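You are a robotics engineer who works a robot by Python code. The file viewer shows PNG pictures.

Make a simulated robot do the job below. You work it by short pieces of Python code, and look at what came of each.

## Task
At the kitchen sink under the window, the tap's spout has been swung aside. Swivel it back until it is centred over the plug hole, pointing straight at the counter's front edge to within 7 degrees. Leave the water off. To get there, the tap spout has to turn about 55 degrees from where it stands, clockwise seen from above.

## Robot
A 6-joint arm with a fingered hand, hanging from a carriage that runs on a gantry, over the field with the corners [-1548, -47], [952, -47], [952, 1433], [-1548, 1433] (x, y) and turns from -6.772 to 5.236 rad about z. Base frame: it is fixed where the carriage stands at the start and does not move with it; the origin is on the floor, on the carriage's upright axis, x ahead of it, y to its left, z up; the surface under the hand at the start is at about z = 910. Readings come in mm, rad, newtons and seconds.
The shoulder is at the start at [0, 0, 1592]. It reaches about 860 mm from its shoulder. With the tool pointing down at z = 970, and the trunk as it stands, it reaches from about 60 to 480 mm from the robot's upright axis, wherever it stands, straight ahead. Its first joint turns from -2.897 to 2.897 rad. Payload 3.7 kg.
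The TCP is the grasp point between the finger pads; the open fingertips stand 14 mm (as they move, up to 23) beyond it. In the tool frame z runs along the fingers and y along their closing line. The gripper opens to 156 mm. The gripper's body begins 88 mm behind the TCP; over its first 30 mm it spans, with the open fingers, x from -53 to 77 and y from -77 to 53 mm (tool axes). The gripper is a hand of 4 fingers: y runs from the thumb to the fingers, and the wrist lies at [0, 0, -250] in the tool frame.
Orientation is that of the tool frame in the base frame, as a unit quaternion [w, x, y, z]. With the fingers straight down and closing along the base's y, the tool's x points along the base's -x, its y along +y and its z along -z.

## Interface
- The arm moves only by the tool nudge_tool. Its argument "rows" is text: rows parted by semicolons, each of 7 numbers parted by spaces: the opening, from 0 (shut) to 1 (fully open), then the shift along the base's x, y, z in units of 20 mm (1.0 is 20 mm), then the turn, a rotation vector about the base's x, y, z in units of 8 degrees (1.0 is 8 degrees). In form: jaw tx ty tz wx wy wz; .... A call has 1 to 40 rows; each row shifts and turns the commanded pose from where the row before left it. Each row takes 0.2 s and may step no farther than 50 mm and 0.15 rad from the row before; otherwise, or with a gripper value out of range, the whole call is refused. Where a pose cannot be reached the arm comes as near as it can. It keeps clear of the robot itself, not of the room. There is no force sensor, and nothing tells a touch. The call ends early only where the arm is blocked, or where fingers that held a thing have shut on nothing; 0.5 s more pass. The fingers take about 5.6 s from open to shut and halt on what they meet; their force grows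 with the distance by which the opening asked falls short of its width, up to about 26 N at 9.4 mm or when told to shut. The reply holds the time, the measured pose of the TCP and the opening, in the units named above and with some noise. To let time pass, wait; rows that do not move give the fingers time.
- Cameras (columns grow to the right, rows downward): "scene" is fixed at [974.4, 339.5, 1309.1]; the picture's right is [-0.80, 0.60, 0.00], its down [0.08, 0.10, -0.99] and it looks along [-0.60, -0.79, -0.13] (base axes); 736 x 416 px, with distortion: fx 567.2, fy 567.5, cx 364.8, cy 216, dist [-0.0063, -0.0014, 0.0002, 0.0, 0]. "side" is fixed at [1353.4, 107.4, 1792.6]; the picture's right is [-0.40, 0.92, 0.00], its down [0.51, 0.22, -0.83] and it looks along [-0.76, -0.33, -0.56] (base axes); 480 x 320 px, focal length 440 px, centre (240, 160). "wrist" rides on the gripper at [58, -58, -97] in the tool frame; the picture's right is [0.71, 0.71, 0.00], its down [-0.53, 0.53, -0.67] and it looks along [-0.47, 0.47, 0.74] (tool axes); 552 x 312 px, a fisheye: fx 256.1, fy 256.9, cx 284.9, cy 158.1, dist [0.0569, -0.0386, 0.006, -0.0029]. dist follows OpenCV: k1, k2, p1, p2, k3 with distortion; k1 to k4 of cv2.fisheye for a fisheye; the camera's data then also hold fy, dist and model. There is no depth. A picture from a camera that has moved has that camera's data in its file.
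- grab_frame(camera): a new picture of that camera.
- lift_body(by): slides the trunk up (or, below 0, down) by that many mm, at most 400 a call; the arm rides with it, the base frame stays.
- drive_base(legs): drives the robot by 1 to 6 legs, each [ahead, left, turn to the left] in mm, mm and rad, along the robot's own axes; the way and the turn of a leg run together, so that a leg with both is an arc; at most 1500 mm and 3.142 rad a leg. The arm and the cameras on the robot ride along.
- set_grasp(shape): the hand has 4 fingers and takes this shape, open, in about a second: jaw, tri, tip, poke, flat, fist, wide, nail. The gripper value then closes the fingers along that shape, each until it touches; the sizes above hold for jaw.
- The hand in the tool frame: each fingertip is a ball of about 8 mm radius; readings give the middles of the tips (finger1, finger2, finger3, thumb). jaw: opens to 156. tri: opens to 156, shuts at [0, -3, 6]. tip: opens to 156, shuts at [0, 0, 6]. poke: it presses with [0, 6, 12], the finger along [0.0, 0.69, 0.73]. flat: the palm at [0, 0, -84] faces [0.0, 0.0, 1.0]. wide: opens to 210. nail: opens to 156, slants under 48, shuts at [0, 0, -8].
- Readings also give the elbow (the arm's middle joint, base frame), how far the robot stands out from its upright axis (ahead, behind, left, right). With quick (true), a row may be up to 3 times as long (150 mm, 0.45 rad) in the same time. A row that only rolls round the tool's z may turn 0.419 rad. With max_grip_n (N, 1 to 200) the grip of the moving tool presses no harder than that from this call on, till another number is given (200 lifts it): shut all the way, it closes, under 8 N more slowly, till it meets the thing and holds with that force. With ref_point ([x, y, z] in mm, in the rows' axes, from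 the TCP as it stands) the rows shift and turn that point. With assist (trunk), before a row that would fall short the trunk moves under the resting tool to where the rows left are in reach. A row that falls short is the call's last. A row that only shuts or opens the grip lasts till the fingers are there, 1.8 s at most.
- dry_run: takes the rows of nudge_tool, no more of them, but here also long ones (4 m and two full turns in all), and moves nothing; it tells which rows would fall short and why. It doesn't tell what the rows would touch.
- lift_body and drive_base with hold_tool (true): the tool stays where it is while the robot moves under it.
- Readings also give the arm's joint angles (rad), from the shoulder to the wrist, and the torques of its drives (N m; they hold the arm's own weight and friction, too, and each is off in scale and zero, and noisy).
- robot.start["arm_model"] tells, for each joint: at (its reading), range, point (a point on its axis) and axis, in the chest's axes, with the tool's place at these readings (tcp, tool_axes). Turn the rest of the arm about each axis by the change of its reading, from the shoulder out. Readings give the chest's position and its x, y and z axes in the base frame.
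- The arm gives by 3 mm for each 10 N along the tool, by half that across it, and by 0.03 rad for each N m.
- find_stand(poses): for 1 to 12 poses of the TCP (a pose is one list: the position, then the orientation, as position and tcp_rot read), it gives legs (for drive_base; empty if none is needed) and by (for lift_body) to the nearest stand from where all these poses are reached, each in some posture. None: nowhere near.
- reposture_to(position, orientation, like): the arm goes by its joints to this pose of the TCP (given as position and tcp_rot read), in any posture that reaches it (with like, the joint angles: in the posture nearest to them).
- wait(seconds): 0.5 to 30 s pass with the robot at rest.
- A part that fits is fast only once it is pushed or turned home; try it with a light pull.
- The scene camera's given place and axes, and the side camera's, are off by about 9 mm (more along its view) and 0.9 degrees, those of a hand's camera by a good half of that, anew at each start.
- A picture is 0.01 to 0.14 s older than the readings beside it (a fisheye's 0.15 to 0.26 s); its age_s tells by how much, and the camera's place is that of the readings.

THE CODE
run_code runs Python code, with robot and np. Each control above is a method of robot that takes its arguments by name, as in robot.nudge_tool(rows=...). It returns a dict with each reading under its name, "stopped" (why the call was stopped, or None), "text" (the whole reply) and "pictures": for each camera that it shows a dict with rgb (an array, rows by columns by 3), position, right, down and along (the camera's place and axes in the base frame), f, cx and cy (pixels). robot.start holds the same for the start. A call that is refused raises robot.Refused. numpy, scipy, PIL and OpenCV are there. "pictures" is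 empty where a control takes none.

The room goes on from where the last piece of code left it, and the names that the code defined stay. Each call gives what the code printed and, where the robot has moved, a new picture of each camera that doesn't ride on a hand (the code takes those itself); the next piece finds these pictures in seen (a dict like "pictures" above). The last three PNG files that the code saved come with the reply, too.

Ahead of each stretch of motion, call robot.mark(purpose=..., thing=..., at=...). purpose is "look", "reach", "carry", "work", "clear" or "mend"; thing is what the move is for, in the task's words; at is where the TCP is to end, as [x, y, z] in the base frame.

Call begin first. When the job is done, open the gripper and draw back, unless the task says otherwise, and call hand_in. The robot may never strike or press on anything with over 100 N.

Request:
begin()

```text
The code runs in /workdir/runs/start0.
time: 0.0
position: [160.7, -334.9, 988.7]
tcp_rot: [0.0, -0.001, 1.0, 0.0]
gripper_width: 155.8
shape: jaw
fingertips: [[86.5, 0.2, 5.2], [0.0, 86.2, 6.1], [-85.8, -0.5, 5.0], [-0.4, -85.2, 6.3]]
joint angles: [1.264, 0.269, 0.0, 1.302, -0.785, -1.571, -2.051]
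joint torques: [0.38, 10.76, -0.2, 5.25, 0.11, -0.1, 0.03]
elbow: [37.3, -120.1, 1272.9]
trunk travel left (down, up): [-658.0, 21.0]
robot x, y, heading: [2.9, 1.1, 0.004]
stands out: [288.0, 94.0, 94.0, 430.0]
chest position: [0.3, -1.6, 1591.1]
chest axes: [[1.0, 0.0, 0.0], [0.0, 1.0, 0.0], [0.0, 0.0, 1.0]]
at 0 s; pictures: scene, side
```

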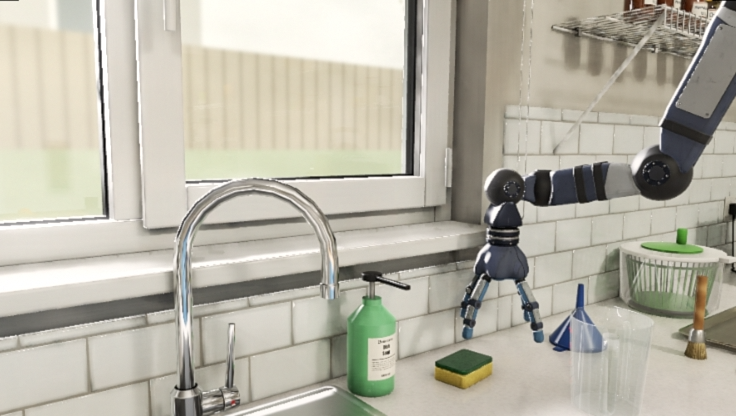

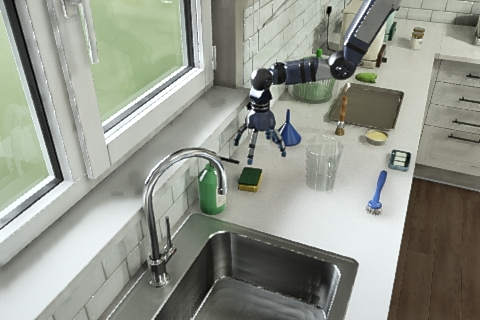

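```python
from PIL import Image
import cv2
print(robot.start.keys())
print(robot.start['arm_model'])
P={}
for c in ['scene','side','wrist']:
    r=robot.grab_frame(camera=c)
    p=r['pictures'][c]; P[c]=p
    print(c,{k:v for k,v in p.items() if k!='rgb'})
    im=Image.fromarray(p['rgb']); s=2 if c!='side' else 3
    im.resize((im.width*s,im.height*s),Image.LANCZOS).save(c+'.png')
```

```text
dict_keys(['stopped', 'text', 'time', 'position', 'tcp_rot', 'gripper_width', 'shape', 'fingertips', 'joint angles', 'joint torques', 'elbow', 'trunk travel left (down, up)', 'robot x, y, heading', 'stands out', 'chest position', 'chest axes', 'pictures', 'arm_model'])
{'at': [1.26432, 0.26878, 0.0, 1.30202, -0.78505, -1.5708, -2.05024], 'range': [[-2.86234, 2.86234], [-1.15192, 2.16421], [0.0, 0.0], [0.03491, 2.56563], [-1.46608, 1.46608], [-2.00713, 2.00713], [-3.00197, 3.00197]], 'point': [[0.0, 0.0, 98.4], [0.0, 0.0, 0.0], [8.2, -25.8, -98.1], [37.4, -118.2, -317.9], [95.4, -301.7, -353.0], [160.4, -335.4, -353.0], [160.3, -335.4, -423.0]], 'axis': [[0.0, 0.0, -1.0], [-0.9534, -0.3016, 0.0], [0.0, 0.0, 0.0], [-0.9534, -0.3016, 0.0], [0.0, 0.0, -1.0], [-0.4612, -0.8873, 0.0], [0.0, 0.0, -1.0]], 'slides': [False, False, False, False, False, False, False], 'tcp': [160.3, -335.4, -603.3], 'tool_axes': [[-1.0, -0.0001, 0.0], [-0.0001, 1.0, 0.0], [0.0, 0.0, -1.0]]}
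scene {'position': array([ 974.4,  339.5, 1309.1]), 'right': array([-0.799 ,  0.6014,  0.    ]), 'down': array([ 0.0776,  0.1031, -0.9916]), 'along': array([-0.5963, -0.7923, -0.129 ]), 'f': 567.2, 'cx': 364.8, 'cy': 216.0, 'fy': 567.5, 'dist': array([-0.0063, -0.0014,  0.0002,  0.    ,  0.    ]), 'model': 'radial', 'age_s': 0.035}
side {'position': array([1353.4,  107.4, 1792.6]), 'right': array([-0.3986,  0.9171,  0.    ]), 'down': array([ 0.5131,  0.223 , -0.8288]), 'along': array([-0.7602, -0.3303, -0.5595]), 'f': 439.6, 'cx': 240.0, 'cy': 160.0, 'age_s': 0.025}
wrist {'position': array([ 101.5, -393.1, 1086.5]), 'right': array([-7.078e-01,  7.064e-01, -1.000e-04]), 'down': array([0.5256, 0.5266, 0.6681]), 'along': array([ 0.4721,  0.4728, -0.744 ]), 'f': 256.1, 'cx': 284.9, 'cy': 158.1, 'fy': 256.9, 'dist': array([ 0.0569, -0.0386,  0.006 , -0.0029]), 'model': 'fisheye', 'age_s': 0.232}
at 0 s; pictures: scene.png, side.png, wrist.png
```

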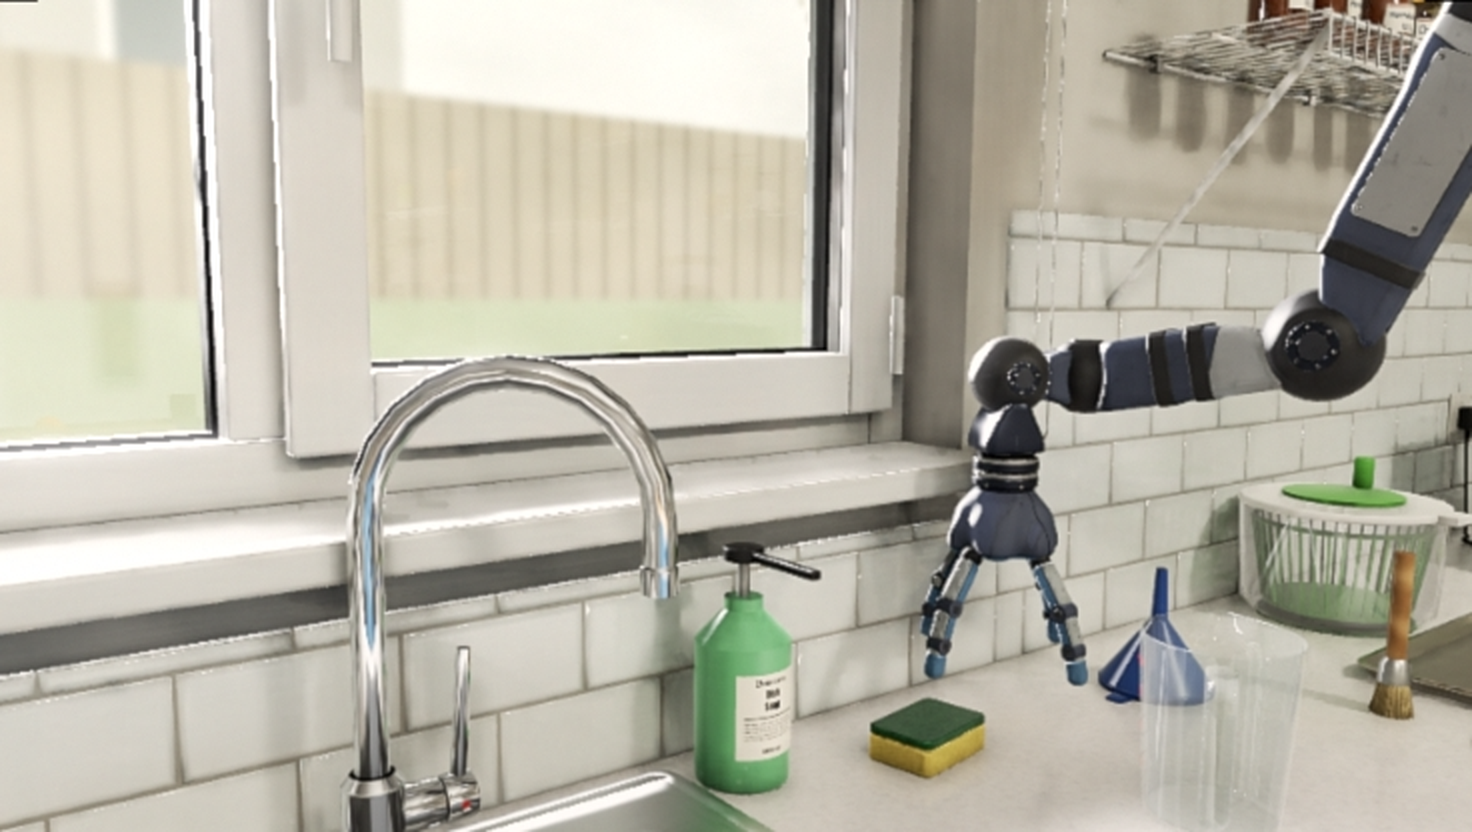

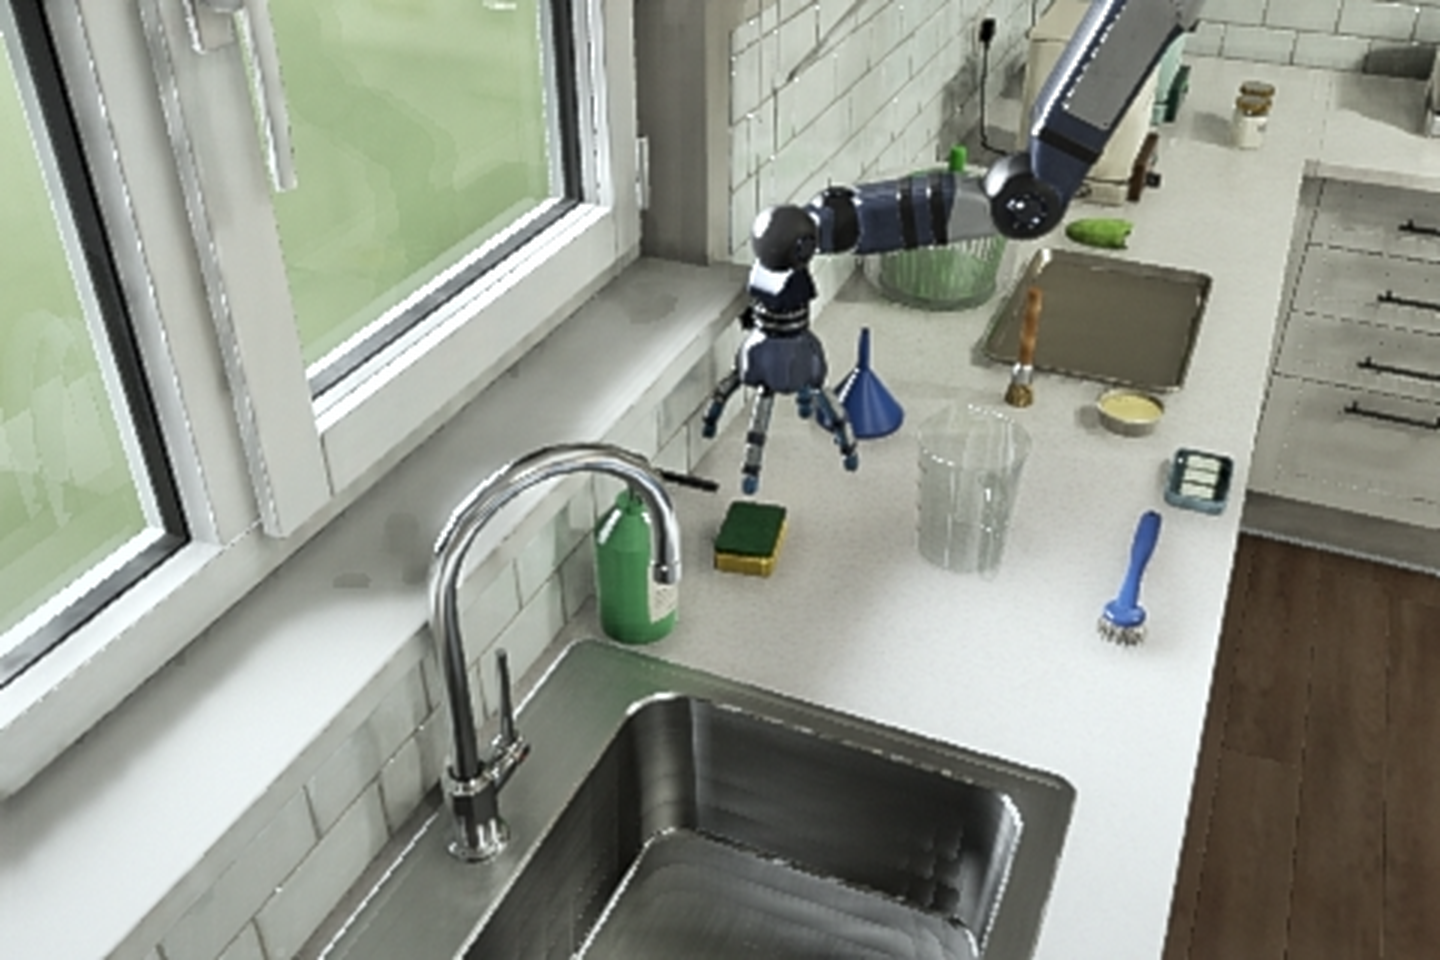

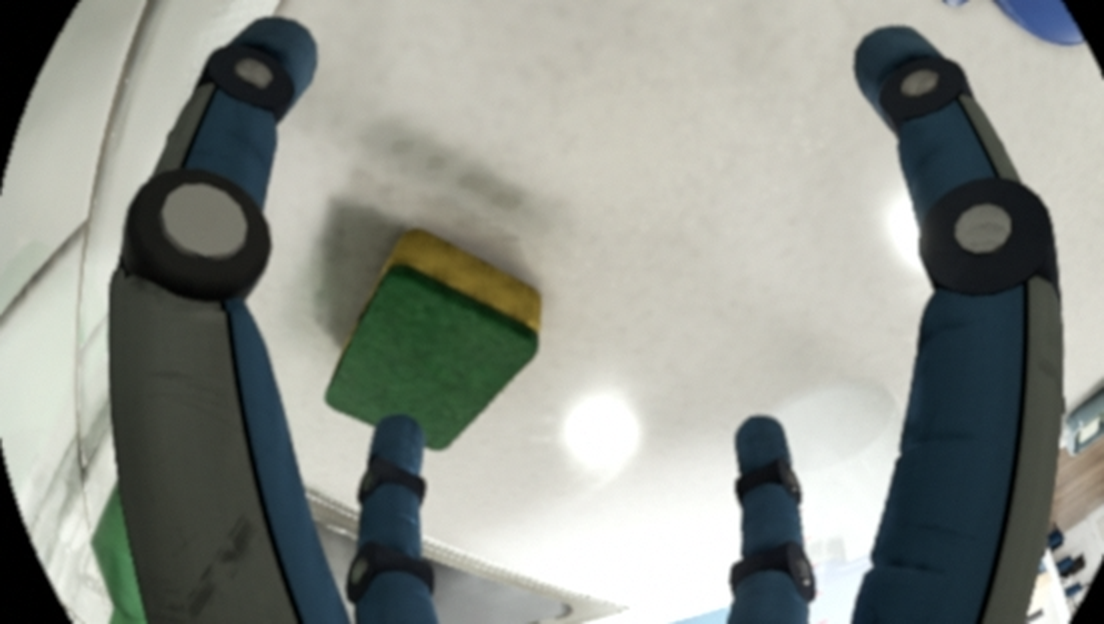

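```python
from scipy.spatial.transform import Rotation as Rot
def ray(p,u,v):
    f=p['f']; fy=p.get('fy',f)
    K=np.array([[f,0,p['cx']],[0,fy,p['cy']],[0,0,1.]])
    pt=np.array([[[u,v]]],float)
    if p.get('model')=='fisheye': xy=cv2.fisheye.undistortPoints(pt,K,np.array(p['dist']))[0,0]
    elif 'dist' in p: xy=cv2.undistortPoints(pt,K,np.array(p['dist']))[0,0]
    else: xy=np.array([(u-p['cx'])/f,(v-p['cy'])/f])
    d=np.array(p['along'])+xy[0]*np.array(p['right'])+xy[1]*np.array(p['down'])
    return np.array(p['position']),d/np.linalg.norm(d)
def proj(p,X):
    X=np.atleast_2d(np.array(X,float))-p['position']
    c=np.stack([X@p['right'],X@p['down'],X@p['along']],1)
    f=p['f']; fy=p.get('fy',f)
    if p.get('model')=='fisheye':
        r=np.hypot(c[:,0],c[:,1]); th=np.arctan2(r,c[:,2]); k=p['dist']
        td=th*(1+k[0]*th**2+k[1]*th**4+k[2]*th**6+k[3]*th**8)
        xy=c[:,:2]*(td/np.maximum(r,1e-9))[:,None]
    else:
        xy=c[:,:2]/c[:,2:]
        if 'dist' in p:
            r2=(xy**2).sum(1,keepdims=True); k=p['dist']; xy=xy*(1+k[0]*r2+k[1]*r2**2)
    return xy*[f,fy]+[p['cx'],p['cy']]
def tri(*rs):
    A=np.zeros((3,3));b=np.zeros(3)
    for o,d in rs:
        M=np.eye(3)-np.outer(d,d);A+=M;b+=M@o
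    X=np.linalg.solve(A,b)
    return X.round(1),[round(float(np.linalg.norm(np.cross(X-o,d))),1) for o,d in rs]
def onz(r,z):
    o,d=r; return (o+d*(z-o[2])/d[2]).round(1)
S,D=P['scene'],P['side']
print('outlet',tri(ray(S,659/2,597/2),ray(D,666/3,580/3)))
print('body top',tri(ray(S,372/2,780/2),ray(D,468/3,776/3)))
print('lever top',tri(ray(S,464/2,648/2),ray(D,501/3,652/3)))
print('pump tip',tri(ray(S,818/2,575/2),ray(D,716/3,486/3)))
print('funnel top',tri(ray(S,1162/2,569/2),ray(D,864/3,329/3)))
print('wrist',tri(ray(S,1008/2,374/2),ray(D,783/3,237/3)))
print('base',onz(ray(D,478/3,842/3),912))
for q in [(1165,958),(1240,530),(1305,165)]: print('edge',onz(ray(D,q[0]/3,q[1]/3),910))
for q in [(580,640),(1075,780),(1030,958),(325,958)]: print('sink',onz(ray(D,q[0]/3,q[1]/3),912))
tips=np.array(robot.start['fingertips'])*[-1,1,-1]+robot.start['position']
print(proj(S,tips)*2,proj(D,tips)*3)
def crop(p,box,s,name):
    im=Image.fromarray(p['rgb']).crop(box); im.resize((im.width*s,im.height*s),Image.BICUBIC).save(name)
crop(S,(150,160,370,416),5,'a.png'); crop(D,(125,135,245,300),8,'b.png')
```

```text
outlet (array([ 566.1, -283.7, 1099.4]), [1.4, 1.4])
body top (array([ 728.3, -392.6,  974.8]), [0.8, 0.8])
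lever top (array([ 657.8, -395.2, 1053.1]), [0.7, 0.7])
pump tip (array([ 399.1, -310.9, 1083.1]), [0.8, 0.8])
funnel top (array([-100.3, -323.7, 1009.4]), [0.1, 0.1])
wrist (array([ 131.8, -349.5, 1225.2]), [1.5, 1.5])
base [ 742.2 -382.   912. ]
edge [626. 169. 910.]
edge [ 12.3 166.8 910. ]
edge [-1233.3   164.2   910. ]
sink [ 478.7 -427.1  912. ]
sink [469.6  68.9 912. ]
sink [669.4  72.7 912. ]
sink [ 887.6 -429.4  912. ]
[[1049.22072379  619.00446569]
 [1067.80313214  660.29250426]
 [ 926.71719591  652.6717349 ]
 [ 923.46715999  615.44286993]] [[807.66389091 409.18700074]
 [852.84432537 462.09770541]
 [752.15591761 483.40758712]
 [712.67534903 430.21345972]]
at 0 s; pictures: a.png, b.png
```

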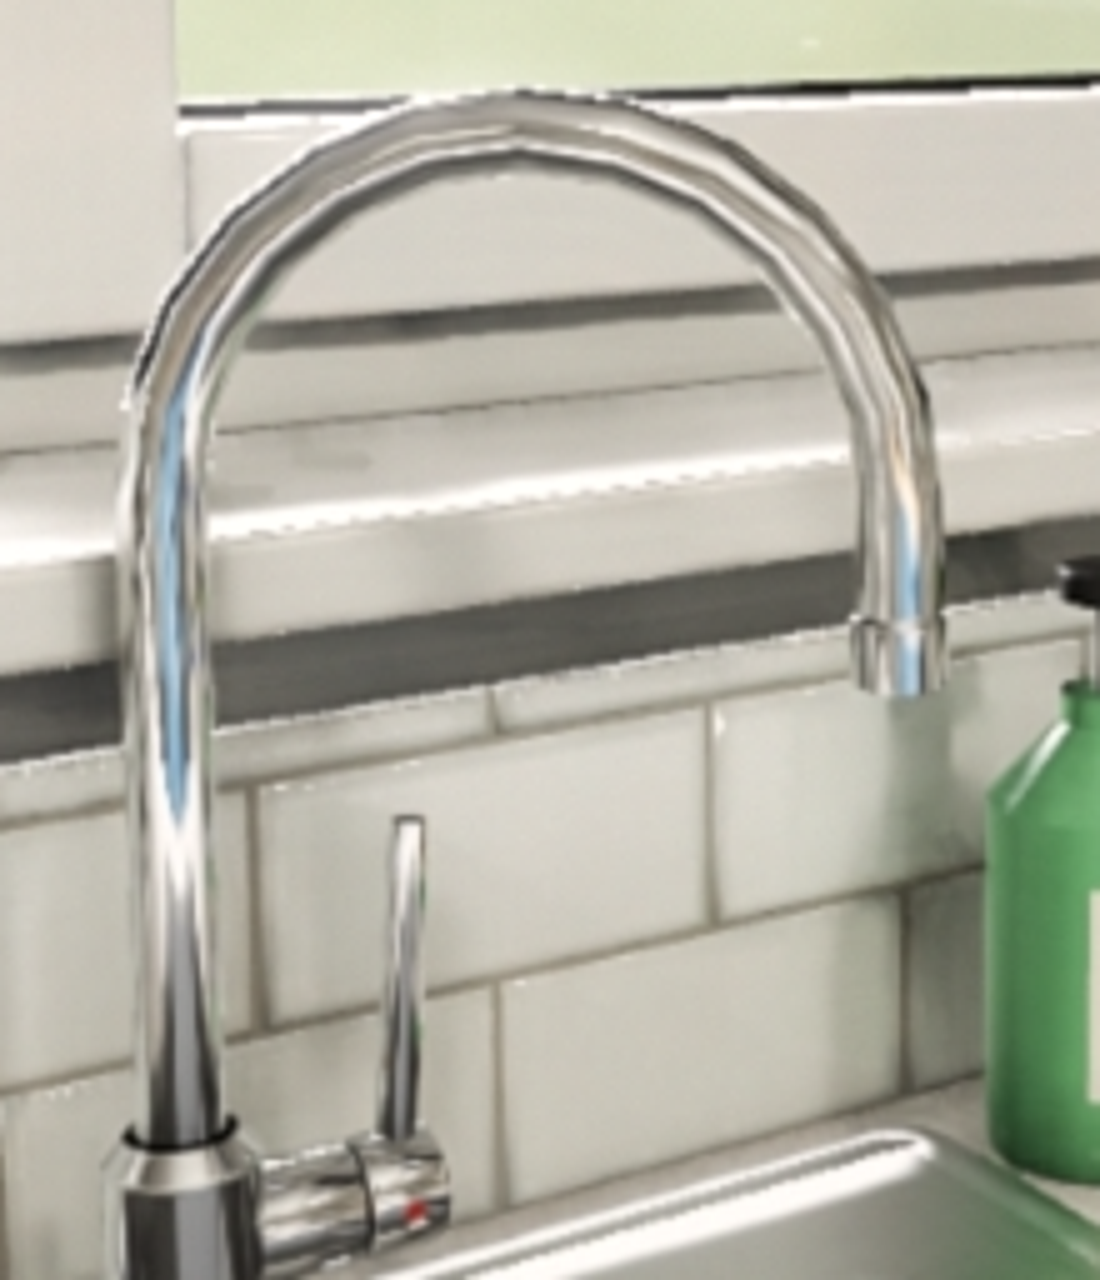

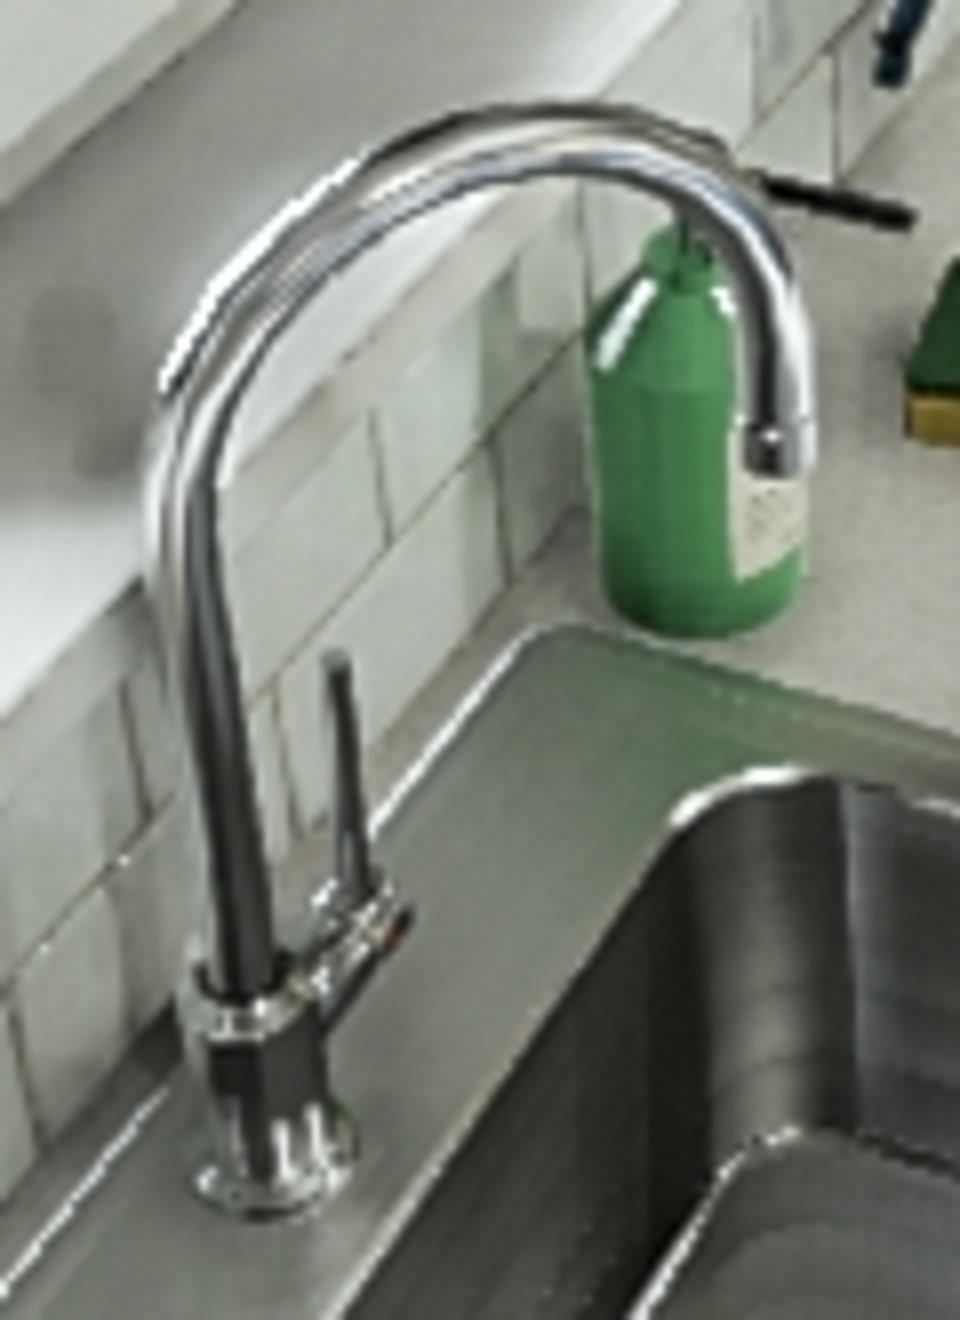

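```python
def avg(c,n=6):
    ps=[robot.grab_frame(camera=c)['pictures'][c] for _ in range(n)]
    p=dict(ps[-1]); p['rgb']=np.mean([q['rgb'] for q in ps],0).astype(np.uint8)
    for k in ['position','right','down','along']: p[k]=np.mean([q[k] for q in ps],0)
    return p
S0=avg('scene');D0=avg('side')
crop(S0,(440,130,710,360),5,'a.png'); crop(D0,(225,45,365,175),9,'b.png')
```

```text
at 0 s; pictures: a.png, b.png
```

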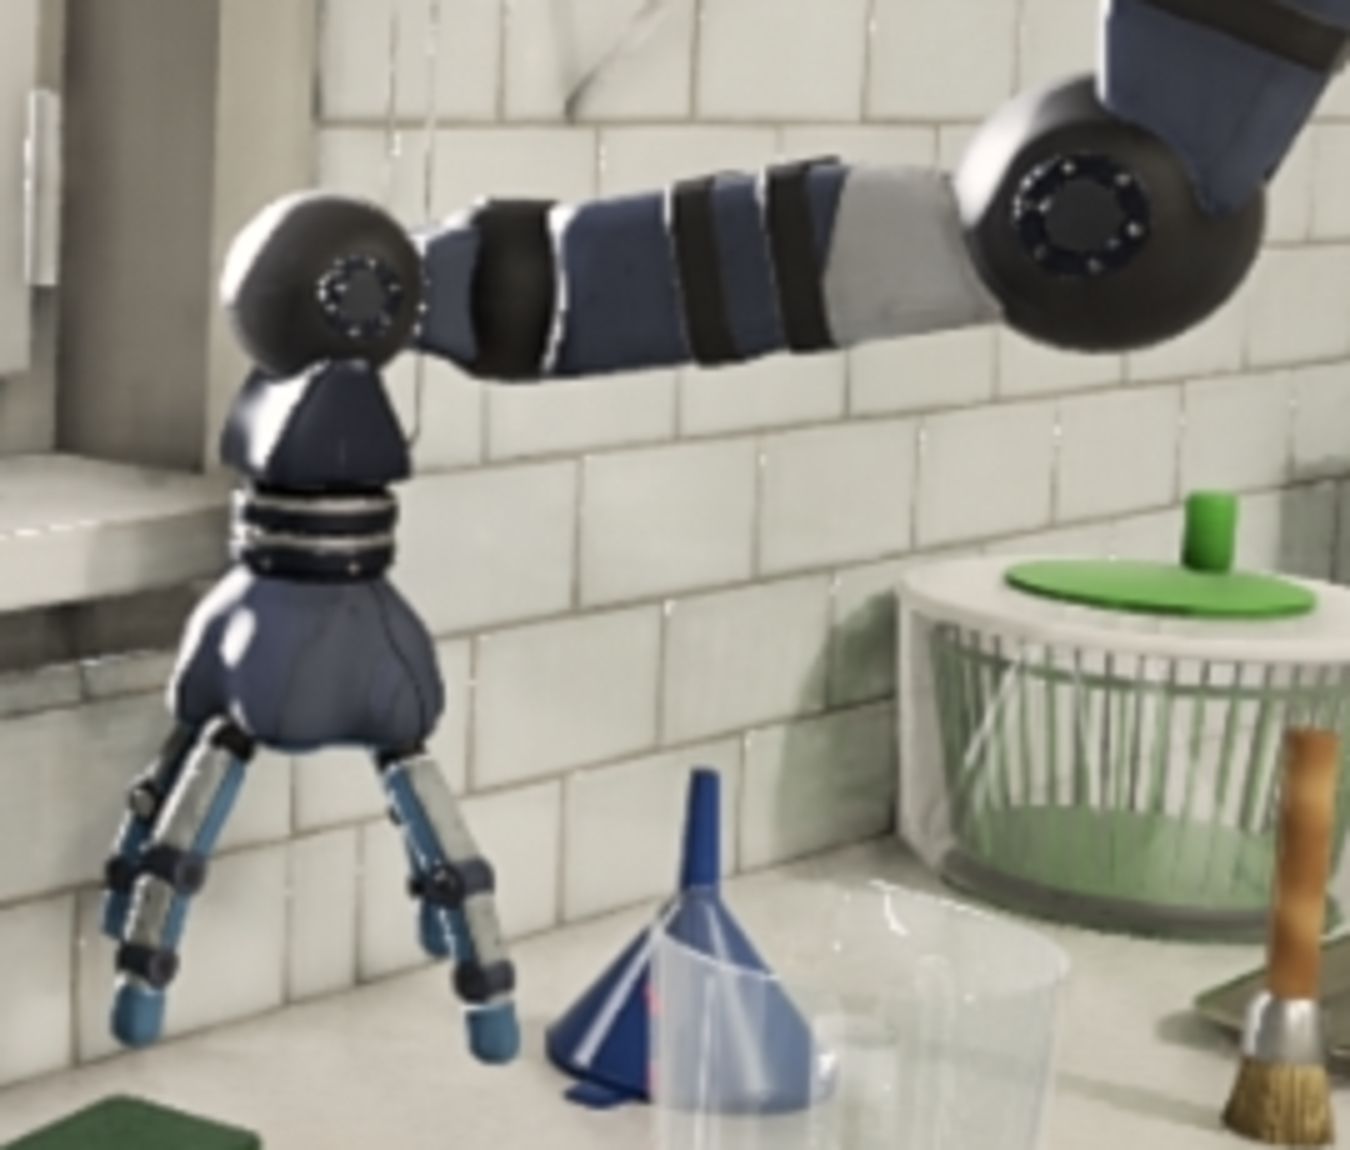

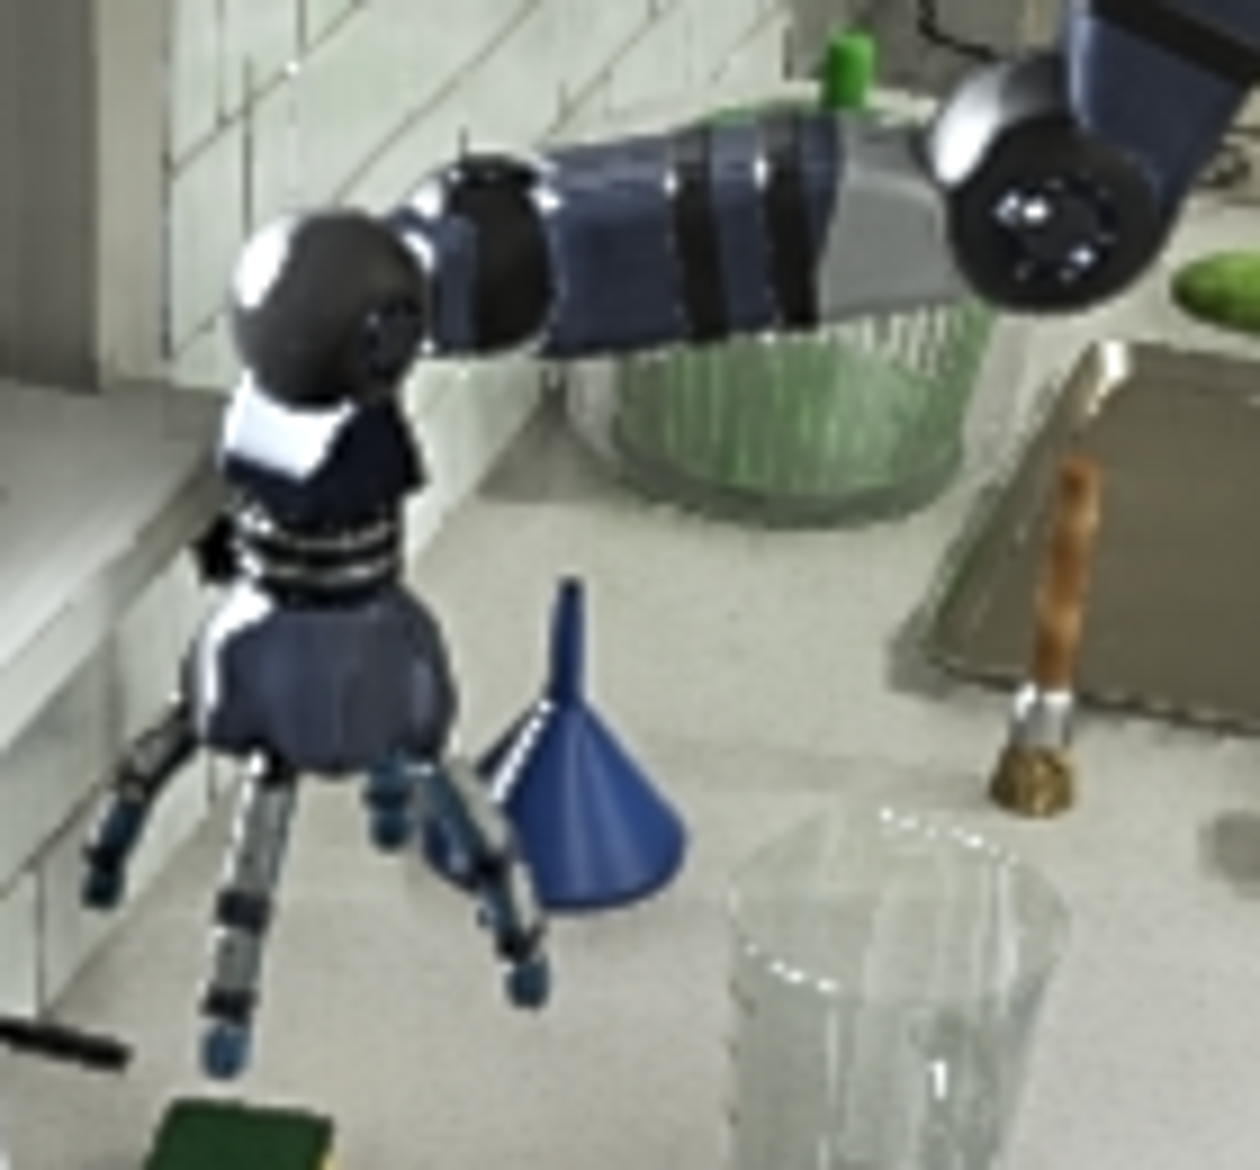

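```python
from scipy.optimize import least_squares
def adj(p,x):
    q=dict(p); R=Rot.from_rotvec(x[3:6]); q['position']=np.array(p['position'])+x[:3]
    for k in ['right','down','along']: q[k]=R.apply(np.array(p[k]))
    return q
px=lambda L,b,s:np.array(L,float)/s+b
K3=np.vstack([tips,[160.7,-335.5,1238.5],[37.5,-119.5,1273]])
kS=px([(438,938),(494,1040),(138,1023),(122,918),(323,290),(1110,212)],(440,130),5)
kD=px([(390,830),(527,987),(225,1056),(102,888),(332,308),(1055,185)],(225,45),9)
cS=px([(185,1130),(176,850),(165,560),(176,390),(255,245),(380,165),(520,133),(700,175),(800,255),(885,390),(900,520),(899,650)],(150,160),5)
cD=px([(243,980),(215,750),(183,520),(200,390),(290,260),(420,175),(560,138),(700,180),(765,290),(778,400)],(125,135),8)
mS=np.vstack([px([(705,770),(1312,733),(1211,494)],(440,130),5),px([(409,818)],(150,160),5),[(409,287.5)]])
mD=np.vstack([px([(571,582),(1080,464),(851,40)],(225,45),9),px([(336,655),(912,218)],(125,135),8)])
def tapline(t,ang=None):
    ax,ay,R,a,zc,zo=t
    if ang is not None:a=ang
    s=np.linspace(0,np.pi,300)
    r=np.r_[np.zeros(200),R-R*np.cos(s),np.full(60,2*R)]
    z=np.r_[np.linspace(912,zc,200),zc+R*np.sin(s),np.linspace(zc,zo,60)]
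    return np.stack([ax+r*np.cos(a),ay+r*np.sin(a),z],1)
def dline(L,pts):
    A=L[:-1];B=L[1:]-A; out=[]
    for p in pts:
        t=np.clip(((p-A)*B).sum(1)/np.maximum((B*B).sum(1),1e-9),0,1); d=p-A-t[:,None]*B
        n=np.linalg.norm(d,axis=1); i=n.argmin(); out.append(n[i]*np.sign(B[i,0]*d[i,1]-B[i,1]*d[i,0]+1e-12))
    return np.array(out)
def onz2(r,z):
    o,d=r; return o+d*(z-o[2])/d[2]
def res(x):
    s=adj(S0,x[:6]);d=adj(D0,x[6:12]);t=x[12:18]
    r=[x[:3]/7,x[3:6]/0.011,x[6:9]/7,x[9:12]/0.011]
    w=np.array([1,1,1,.7,1,.5])[:,None]/0.6
    r+=[((proj(s,K3)-kS)*w).ravel(),((proj(d,K3)-kD)*w).ravel()]
    L=tapline(t)
    r+=[dline(proj(s,L),cS)/0.9,dline(proj(d,L),cD)/0.8]
    r+=[(proj(s,L[-1])[0]-px((899,689),(150,160),5))/0.7,(proj(d,L[-1])[0]-px((778,458),(125,135),8))/0.8]
    r+=[(proj(d,L[0])[0]-px((274,1172),(125,135),8))/1.5]
    M=x[18:].reshape(-1,3)
    r+=[(proj(s,M)-mS).ravel()/0.7,(proj(d,M)-mD).ravel()/0.7]
    return np.concatenate(r)
M0=np.array([tri(ray(S0,*a),ray(D0,*b))[0] for a,b in zip(mS,mD)])
x0=np.r_[np.zeros(12),735,-385,98,np.radians(145),1140,1100,M0.ravel()]
f=least_squares(res,x0,x_scale='jac'); x=f.x
np.set_printoptions(suppress=True,precision=3,linewidth=150)
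sd=np.sqrt(np.diag(np.linalg.inv(f.jac.T@f.jac)))
print(x[:12]);print(x[12:18],np.degrees(x[15]),sd[12:18]);print(x[18:].reshape(-1,3));print(f.fun.round(1))
Sc,Dc=adj(S0,x[:6]),adj(D0,x[6:12]); T=x[12:18].copy(); xc=x.copy()
for q in [(1165,958),(1240,530),(1305,165)]: print('edge',onz(ray(Dc,q[0]/3,q[1]/3),910))
for q in [(580,640),(1075,780),(1030,958),(325,958)]: print('sink',onz(ray(Dc,q[0]/3,q[1]/3),912))
print('window handle bottom',tri(ray(Sc,339/2,60/2),ray(Dc,287/3,188/3)))
print('sash corner',tri(ray(Sc,290/2,457/2),ray(Dc,277/3,537/3)))
print('jug', onz(ray(Dc,962/3,545/3),910), tri(ray(Sc,1225/2,640/2),ray(Dc,975/3,432/3)))
print('bottle',tri(ray(Sc,743/2,597/2),ray(Dc,630/3,497/3)))
```

```text
[  2.338 -12.587   5.666   0.002   0.009  -0.001  -7.938  -1.455  -3.786   0.002   0.002   0.001]
[ 732.424 -382.586   94.255    2.531 1166.165 1115.906] 145.01006802776448 [2.4   3.856 0.698 0.016 2.171 2.372]
[[ -57.177 -307.493 1036.075]
 [-181.13  -129.525 1069.104]
 [-526.644 -322.836 1108.746]
 [ 667.131 -382.941 1069.269]
 [ 419.679 -298.01  1101.211]]
[ 0.3 -1.8  0.8  0.2  0.8 -0.1 -1.1 -0.2 -0.5  0.2  0.2  0.1  1.6 -0.9 -0.6  0.7 -0.5 -1.1  0.9  1.3 -0.1  0.2 -1.3  0.4  0.3 -0.1  0.1  0.5 -0.3
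 -0.6  0.4  0.5 -0.4  0.1 -0.4  0.   0.3  0.4  0.  -0.1 -0.8  0.6  0.  -0.2  0.6 -0.6 -0.1  0.1 -0.6  0.3  0.5 -0.5 -0.4  0.4 -0.1  0.1  0.7 -0.4
  0.1 -0.1 -0.2  0.2 -0.1 -1.3  0.  -0.   0.1 -0.1 -0.   0.   0.1 -0.1 -0.1  0.1 -0.   0.  -0.2  0.1  0.1 -0.1 -0.1  0.1  0.1 -0.1]
edge [618.  168.7 910. ]
edge [  3.9 166.2 910. ]
edge [-1247.7   162.8   910. ]
sink [ 472.5 -425.4  912. ]
sink [462.   68.8 912. ]
sink [661.6  72.7 912. ]
sink [ 880.4 -426.9  912. ]
window handle bottom (array([ 708.8, -476.3, 1467.5]), [0.7, 0.7])
sash corner (array([ 737. , -526. , 1189.4]), [0.4, 0.4])
jug [ 158.4 -114.6  910. ] (array([ 150. , -120.2, 1049. ]), [3.4, 3.4])
bottle (array([ 419.6, -389.8, 1063.6]), [0.1, 0.1])
at 0 s; pictures: none, as the robot has not moved
```

```python
am=robot.start['arm_model']; q0=np.array(am['at']); rng=np.array(am['range'])
def fk(q):
    p=np.array(am['tcp'],float); R=np.array(am['tool_axes']).T
    for i in range(6,-1,-1):
        a=np.array(am['axis'][i]); 
        if not a.any(): continue
        Ri=Rot.from_rotvec(a*(q[i]-q0[i])).as_matrix(); c=np.array(am['point'][i])
        p=c+Ri@(p-c); R=Ri@R
    return p,R
idx=[0,1,3,4,5,6]
def ik(p,R,chest,qi):
    def f(v):
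        q=np.zeros(7);q[idx]=v; a,b=fk(q)
        return np.r_[a+chest-p,200*Rot.from_matrix(b@R.T).as_rotvec()]
    s=least_squares(f,np.clip(qi[idx],rng[idx,0]+1e-3,rng[idx,1]-1e-3),bounds=(rng[idx,0],rng[idx,1]))
    q=np.zeros(7);q[idx]=s.x; return q,np.linalg.norm(s.fun)
def gpose(T,a,tilt,back=0):
    er=np.array([np.cos(a),np.sin(a),0]); ez=np.array([0,0,1.]); et=np.cross(ez,er)
    n=er*np.sin(tilt)+ez*np.cos(tilt)
    p=np.array([T[0],T[1],T[4]])+er*T[2]+n*(T[2]+back)
    z=-n; c=et; d=np.cross(z,c)      # camera side c=(x-y)/sqrt2, d=(x+y)/sqrt2
    return p,np.stack([(c+d)/2**.5,(d-c)/2**.5,z],1)
for tilt in [35,45]:
  for st in [(250,0),(300,0),(300,60),(330,80),(350,120)]:
    print(tilt,st); q=q0.copy(); ch=np.array([*st,1592.])
    for a,b in [(145,75),(145,-4),(117,-4),(90,-4),(90,90)]:
        p,R=gpose(T,np.radians(a),np.radians(tilt),b); q,e=ik(p,R,ch,q); print('  ',a,b,p.round(),q.round(2),round(e,1))
print('cord',tri(ray(Sc,1053/2,100/2),ray(Dc,733/3,30/3)))
```

```text
35 (250, 0)
   145 75 [ 576. -273. 1305.] [ 0.7   0.26  0.    2.41  0.11 -2.01 -2.53] 14.2
   145 -4 [ 613. -299. 1240.] [ 0.68  0.26  0.    2.14  0.18 -1.8  -2.59] 0.0
   117 -4 [ 666. -252. 1240.] [ 0.5   0.44  0.    1.93 -0.91 -2.   -0.98] 0.0
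   90 -4 [ 732. -237. 1240.] [ 0.4   0.98  0.    0.87 -1.47 -2.01  0.21] 32.5
   90 90 [ 732. -183. 1317.] [ 0.29  1.4   0.    0.21 -1.47 -2.01  0.42] 53.2
35 (300, 0)
   145 75 [ 576. -273. 1305.] [ 0.79  0.15  0.    2.54  0.21 -2.01 -2.69] 22.4
   145 -4 [ 613. -299. 1240.] [ 0.76  0.19  0.    2.27  0.31 -1.86 -2.77] 0.0
   117 -4 [ 666. -252. 1240.] [ 0.55  0.31  0.    2.14 -0.76 -2.01 -1.18] 2.0
   90 -4 [ 732. -237. 1240.] [ 0.46  0.55  0.    1.69 -1.02 -2.01 -0.41] 47.2
   90 90 [ 732. -183. 1317.] [ 0.39  0.46  0.    2.03 -0.79 -2.01 -0.66] 93.5
35 (300, 60)
   145 75 [ 576. -273. 1305.] [ 0.9   0.28  0.    2.37  0.34 -2.01 -2.89] 18.7
   145 -4 [ 613. -299. 1240.] [ 0.85  0.31  0.    2.09  0.47 -1.84 -3.  ] 3.2
   117 -4 [ 666. -252. 1240.] [ 0.69  0.37  0.    2.02 -0.75 -1.91 -1.29] 0.0
   90 -4 [ 732. -237. 1240.] [ 0.55  0.67  0.    1.5  -1.15 -2.01 -0.34] 28.4
   90 90 [ 732. -183. 1317.] [ 0.49  0.55  0.    1.9  -0.82 -2.01 -0.7 ] 75.2
35 (330, 80)
   145 75 [ 576. -273. 1305.] [ 0.98  0.28  0.    2.37  0.39 -2.01 -3.  ] 23.9
   145 -4 [ 613. -299. 1240.] [ 0.92  0.32  0.    2.1   0.42 -1.87 -3.  ] 13.0
   117 -4 [ 666. -252. 1240.] [ 0.78  0.33  0.    2.08 -0.64 -1.88 -1.47] 0.0
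   90 -4 [ 732. -237. 1240.] [ 0.62  0.59  0.    1.64 -1.09 -2.01 -0.48] 26.3
   90 90 [ 732. -183. 1317.] [ 0.56  0.48  0.    2.02 -0.79 -2.01 -0.8 ] 73.1
35 (350, 120)
   145 75 [ 576. -273. 1305.] [ 1.06  0.35  0.    2.27  0.35 -2.01 -3.  ] 29.2
   145 -4 [ 613. -299. 1240.] [ 0.99  0.38  0.    2.01  0.37 -1.86 -3.  ] 25.7
   117 -4 [ 666. -252. 1240.] [ 0.88  0.34  0.    2.04 -0.54 -1.82 -1.65] 0.0
   90 -4 [ 732. -237. 1240.] [ 0.7   0.62  0.    1.6  -1.14 -2.01 -0.5 ] 15.2
   90 90 [ 732. -183. 1317.] [ 0.65  0.5   0.    2.01 -0.78 -2.01 -0.88] 62.3
45 (250, 0)
   145 75 [ 557. -260. 1286.] [ 0.7   0.07  0.    2.52  0.24 -1.82 -2.65] 0.0
   145 -4 [ 603. -292. 1230.] [ 0.59  0.11  0.    2.22  0.63 -1.54 -2.97] 0.0
   117 -4 [ 661. -242. 1230.] [ 0.04  0.26  0.    1.9   1.47 -0.86 -3.  ] 44.5
   90 -4 [ 732. -225. 1230.] [-0.05  1.16  0.    0.15  1.47 -0.77 -2.05] 18.8
   90 90 [ 732. -158. 1296.] [-0.14  1.3   0.    0.03  1.47 -0.83 -2.02] 52.2
45 (300, 0)
   145 75 [ 557. -260. 1286.] [ 0.81  0.05  0.    2.57  0.48 -1.91 -2.96] 17.3
   145 -4 [ 603. -292. 1230.] [ 0.68  0.03  0.    2.35  0.6  -1.61 -3.  ] 6.1
   117 -4 [ 661. -242. 1230.] [ 0.04  0.1   0.    2.1   1.47 -0.85 -3.  ] 51.4
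   90 -4 [ 732. -225. 1230.] [-0.02  0.48  0.    1.39  1.47 -0.68 -2.5 ] 87.0
   90 90 [ 732. -158. 1296.] [-0.18  0.33  0.    1.78  1.47 -0.58 -2.61] 137.4
45 (300, 60)
   145 75 [ 557. -260. 1286.] [ 1.34  0.02  0.    2.45 -1.47 -1.08 -1.32] 62.4
   145 -4 [ 603. -292. 1230.] [ 1.24  0.2   0.    2.12 -1.47 -1.14 -1.32] 25.3
   117 -4 [ 661. -242. 1230.] [ 0.7   0.31  0.    2.07 -1.34 -1.86 -0.73] 0.0
   90 -4 [ 732. -225. 1230.] [ 0.54  0.6   0.    1.58 -1.39 -2.01 -0.14] 47.4
   90 90 [ 732. -158. 1296.] [ 0.45  0.47  0.    1.97 -1.07 -2.01 -0.48] 82.4
45 (330, 80)
   145 75 [ 557. -260. 1286.] [ 1.47  0.01  0.    2.42 -1.47 -1.   -1.41] 68.2
   145 -4 [ 603. -292. 1230.] [ 1.35  0.19  0.    2.11 -1.47 -1.07 -1.41] 30.5
   117 -4 [ 661. -242. 1230.] [ 0.82  0.26  0.    2.14 -1.27 -1.78 -0.89] 0.0
   90 -4 [ 732. -225. 1230.] [ 0.6   0.53  0.    1.7  -1.37 -2.01 -0.24] 41.8
   90 90 [ 732. -158. 1296.] [ 0.52  0.4   0.    2.09 -1.05 -2.01 -0.57] 77.1
45 (350, 120)
   145 75 [ 557. -260. 1286.] [ 1.56  0.1   0.    2.3  -1.47 -0.94 -1.48] 70.5
   145 -4 [ 603. -292. 1230.] [ 1.44  0.27  0.    1.98 -1.47 -1.02 -1.49] 30.5
   117 -4 [ 661. -242. 1230.] [ 0.95  0.28  0.    2.11 -1.26 -1.68 -0.99] 0.0
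   90 -4 [ 732. -225. 1230.] [ 0.68  0.55  0.    1.67 -1.44 -2.01 -0.23] 30.9
   90 90 [ 732. -158. 1296.] [ 0.61  0.41  0.    2.09 -1.06 -2.01 -0.63] 64.3
cord (array([ 137.7, -364.9, 1462.6]), [43.6, 43.6])
at 0 s; pictures: none, as the robot has not moved
```

```python
for tilt in [65,75]:
  for st in [(250,150),(300,150),(300,200),(350,200),(300,250),(350,250)]:
    print(tilt,st); q=np.array([1.2,0,0,1.8,-.7,-.8,-2.]); ch=np.array([*st,1592.])
    for a,b in [(145,130),(145,-4),(117,-4),(90,-4),(90,90)]:
        p,R=gpose(T,np.radians(a),np.radians(tilt),b); q,e=ik(p,R,ch,q); print('  ',a,b,p.round(),q.round(2),round(e,1))
```

```text
65 (250, 150)
   145 130 [ 489. -212. 1261.] [ 1.65  0.05  0.    2.25 -1.47 -0.67 -1.55] 4.6
   145 -4 [ 588. -282. 1204.] [ 1.26  0.17  0.    1.74 -0.79 -0.69 -2.1 ] 0.0
   117 -4 [ 652. -226. 1204.] [ 0.36  0.21  0.    1.69  0.88 -0.66 -2.63] 0.0
   90 -4 [ 732. -207. 1204.] [ 0.13  0.99  0.    0.16  1.24 -0.34 -1.9 ] 6.6
   90 90 [ 732. -121. 1244.] [-0.06  1.09  0.    0.03  1.44 -0.42 -1.87] 3.7
65 (300, 150)
   145 130 [ 489. -212. 1261.] [ 1.83 -0.03  0.    2.25 -1.47 -0.55 -1.69] 22.7
   145 -4 [ 588. -282. 1204.] [ 1.44  0.14  0.    1.79 -1.   -0.66 -2.02] 0.0
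   117 -4 [ 652. -226. 1204.] [ 0.43  0.08  0.    1.86  0.83 -0.71 -2.65] 0.0
   90 -4 [ 732. -207. 1204.] [ 0.13  0.69  0.    0.84  1.42 -0.43 -2.31] 0.0
   90 90 [ 732. -121. 1244.] [-0.02  0.5   0.    1.26  1.47 -0.38 -2.48] 50.7
65 (300, 200)
   145 130 [ 489. -212. 1261.] [ 1.8   0.14  0.    2.07 -1.47 -0.57 -1.69] 15.5
   145 -4 [ 588. -282. 1204.] [ 1.45  0.28  0.    1.59 -0.98 -0.62 -2.08] 0.0
   117 -4 [ 652. -226. 1204.] [ 0.61  0.14  0.    1.76  0.61 -0.72 -2.56] 0.0
   90 -4 [ 732. -207. 1204.] [ 0.24  0.74  0.    0.74  1.29 -0.41 -2.26] 0.0
   90 90 [ 732. -121. 1244.] [ 0.07  0.6   0.    1.12  1.47 -0.41 -2.49] 27.2
65 (350, 200)
   145 130 [ 489. -212. 1261.] [ 1.94  0.09  0.    2.05 -1.47 -0.48 -1.79] 33.3
   145 -4 [ 588. -282. 1204.] [ 1.61  0.28  0.    1.6  -1.16 -0.59 -2.04] 0.0
   117 -4 [ 652. -226. 1204.] [ 0.73  0.03  0.    1.9   0.47 -0.76 -2.53] 0.0
   90 -4 [ 732. -207. 1204.] [ 0.27  0.54  0.    1.15  1.36 -0.47 -2.49] 0.0
   90 90 [ 732. -121. 1244.] [ 0.09  0.39  0.    1.51  1.47 -0.42 -2.64] 36.7
65 (300, 250)
   145 130 [ 489. -212. 1261.] [ 1.78  0.3   0.    1.86 -1.47 -0.58 -1.71] 6.0
   145 -4 [ 588. -282. 1204.] [ 1.46  0.43  0.    1.35 -0.94 -0.56 -2.18] 0.0
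   117 -4 [ 652. -226. 1204.] [ 0.75  0.23  0.    1.64  0.42 -0.71 -2.49] 0.0
   90 -4 [ 732. -207. 1204.] [ 0.35  0.83  0.    0.55  1.14 -0.36 -2.16] 0.0
   90 90 [ 732. -121. 1244.] [ 0.16  0.71  0.    1.    1.47 -0.45 -2.5 ] 1.7
65 (350, 250)
   145 130 [ 489. -212. 1261.] [ 1.91  0.26  0.    1.84 -1.47 -0.5  -1.81] 22.2
   145 -4 [ 588. -282. 1204.] [ 1.6   0.42  0.    1.36 -1.09 -0.54 -2.15] 0.0
   117 -4 [ 652. -226. 1204.] [ 0.88  0.13  0.    1.77  0.27 -0.75 -2.45] 0.0
   90 -4 [ 732. -207. 1204.] [ 0.39  0.6   0.    1.03  1.21 -0.46 -2.42] 0.0
   90 90 [ 732. -121. 1244.] [ 0.2   0.5   0.    1.38  1.47 -0.46 -2.67] 13.9
75 (250, 150)
   145 130 [ 478. -204. 1224.] [ 1.76 -0.13  0.    2.04 -1.25 -0.38 -2.02] 0.0
   145 -4 [ 584. -279. 1190.] [ 1.28  0.09  0.    1.61 -0.7  -0.36 -2.27] 0.0
   117 -4 [ 650. -221. 1190.] [ 0.33  0.13  0.    1.56  0.79 -0.35 -2.44] 0.0
   90 -4 [ 732. -201. 1190.] [ 0.09  0.88  0.    0.21  1.26 -0.19 -1.85] 23.9
   90 90 [ 732. -110. 1214.] [-0.11  0.93  0.    0.16  1.47 -0.28 -1.84] 17.4
75 (300, 150)
   145 130 [ 478. -204. 1224.] [ 1.99 -0.1   0.    2.02 -1.47 -0.31 -2.  ] 4.5
   145 -4 [ 584. -279. 1190.] [ 1.47  0.06  0.    1.65 -0.9  -0.35 -2.24] 0.0
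   117 -4 [ 650. -221. 1190.] [ 0.4  -0.01  0.    1.73  0.73 -0.37 -2.46] 0.0
   90 -4 [ 732. -201. 1190.] [ 0.09  0.84  0.    0.21  1.36 -0.18 -1.82] 1.8
   90 90 [ 732. -110. 1214.] [-0.1   0.92  0.    0.03  1.47 -0.27 -1.71] 21.4
75 (300, 200)
   145 130 [ 478. -204. 1224.] [ 1.92  0.05  0.    1.86 -1.41 -0.33 -2.01] 0.0
   145 -4 [ 584. -279. 1190.] [ 1.49  0.21  0.    1.45 -0.9  -0.32 -2.28] 0.0
   117 -4 [ 650. -221. 1190.] [ 0.59  0.06  0.    1.64  0.53 -0.38 -2.43] 0.0
   90 -4 [ 732. -201. 1190.] [ 0.21  0.85  0.    0.22  1.25 -0.13 -1.86] 4.9
   90 90 [ 732. -110. 1214.] [-0.01  0.93  0.    0.03  1.45 -0.22 -1.74] 5.3
75 (350, 200)
   145 130 [ 478. -204. 1224.] [ 2.06  0.05  0.    1.83 -1.47 -0.28 -2.06] 16.2
   145 -4 [ 584. -279. 1190.] [ 1.65  0.21  0.    1.45 -1.07 -0.31 -2.27] 0.0
   117 -4 [ 650. -221. 1190.] [ 0.72 -0.06  0.    1.77  0.4  -0.4  -2.41] 0.0
   90 -4 [ 732. -201. 1190.] [ 0.22  0.54  0.    0.89  1.31 -0.23 -2.22] 0.0
   90 90 [ 732. -110. 1214.] [ 0.02  0.39  0.    1.25  1.47 -0.25 -2.4 ] 23.7
75 (300, 250)
   145 130 [ 478. -204. 1224.] [ 1.86  0.19  0.    1.67 -1.33 -0.34 -2.07] 0.0
   145 -4 [ 584. -279. 1190.] [ 1.5   0.37  0.    1.2  -0.89 -0.26 -2.35] 0.0
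   117 -4 [ 650. -221. 1190.] [ 0.74  0.15  0.    1.52  0.37 -0.36 -2.4 ] 0.0
   90 -4 [ 732. -201. 1190.] [ 0.32  0.86  0.    0.23  1.12 -0.09 -1.9 ] 10.6
   90 90 [ 732. -110. 1214.] [ 0.11  0.94  0.    0.03  1.35 -0.16 -1.76] 4.2
75 (350, 250)
   145 130 [ 478. -204. 1224.] [ 2.01  0.23  0.    1.61 -1.47 -0.3  -2.09] 2.5
   145 -4 [ 584. -279. 1190.] [ 1.64  0.37  0.    1.2  -1.03 -0.26 -2.35] 0.0
   117 -4 [ 650. -221. 1190.] [ 0.88  0.05  0.    1.65  0.23 -0.39 -2.39] 0.0
   90 -4 [ 732. -201. 1190.] [ 0.34  0.61  0.    0.76  1.18 -0.19 -2.16] 0.0
   90 90 [ 732. -110. 1214.] [ 0.12  0.5   0.    1.09  1.46 -0.26 -2.37] 0.0
at 0 s; pictures: none, as the robot has not moved
```

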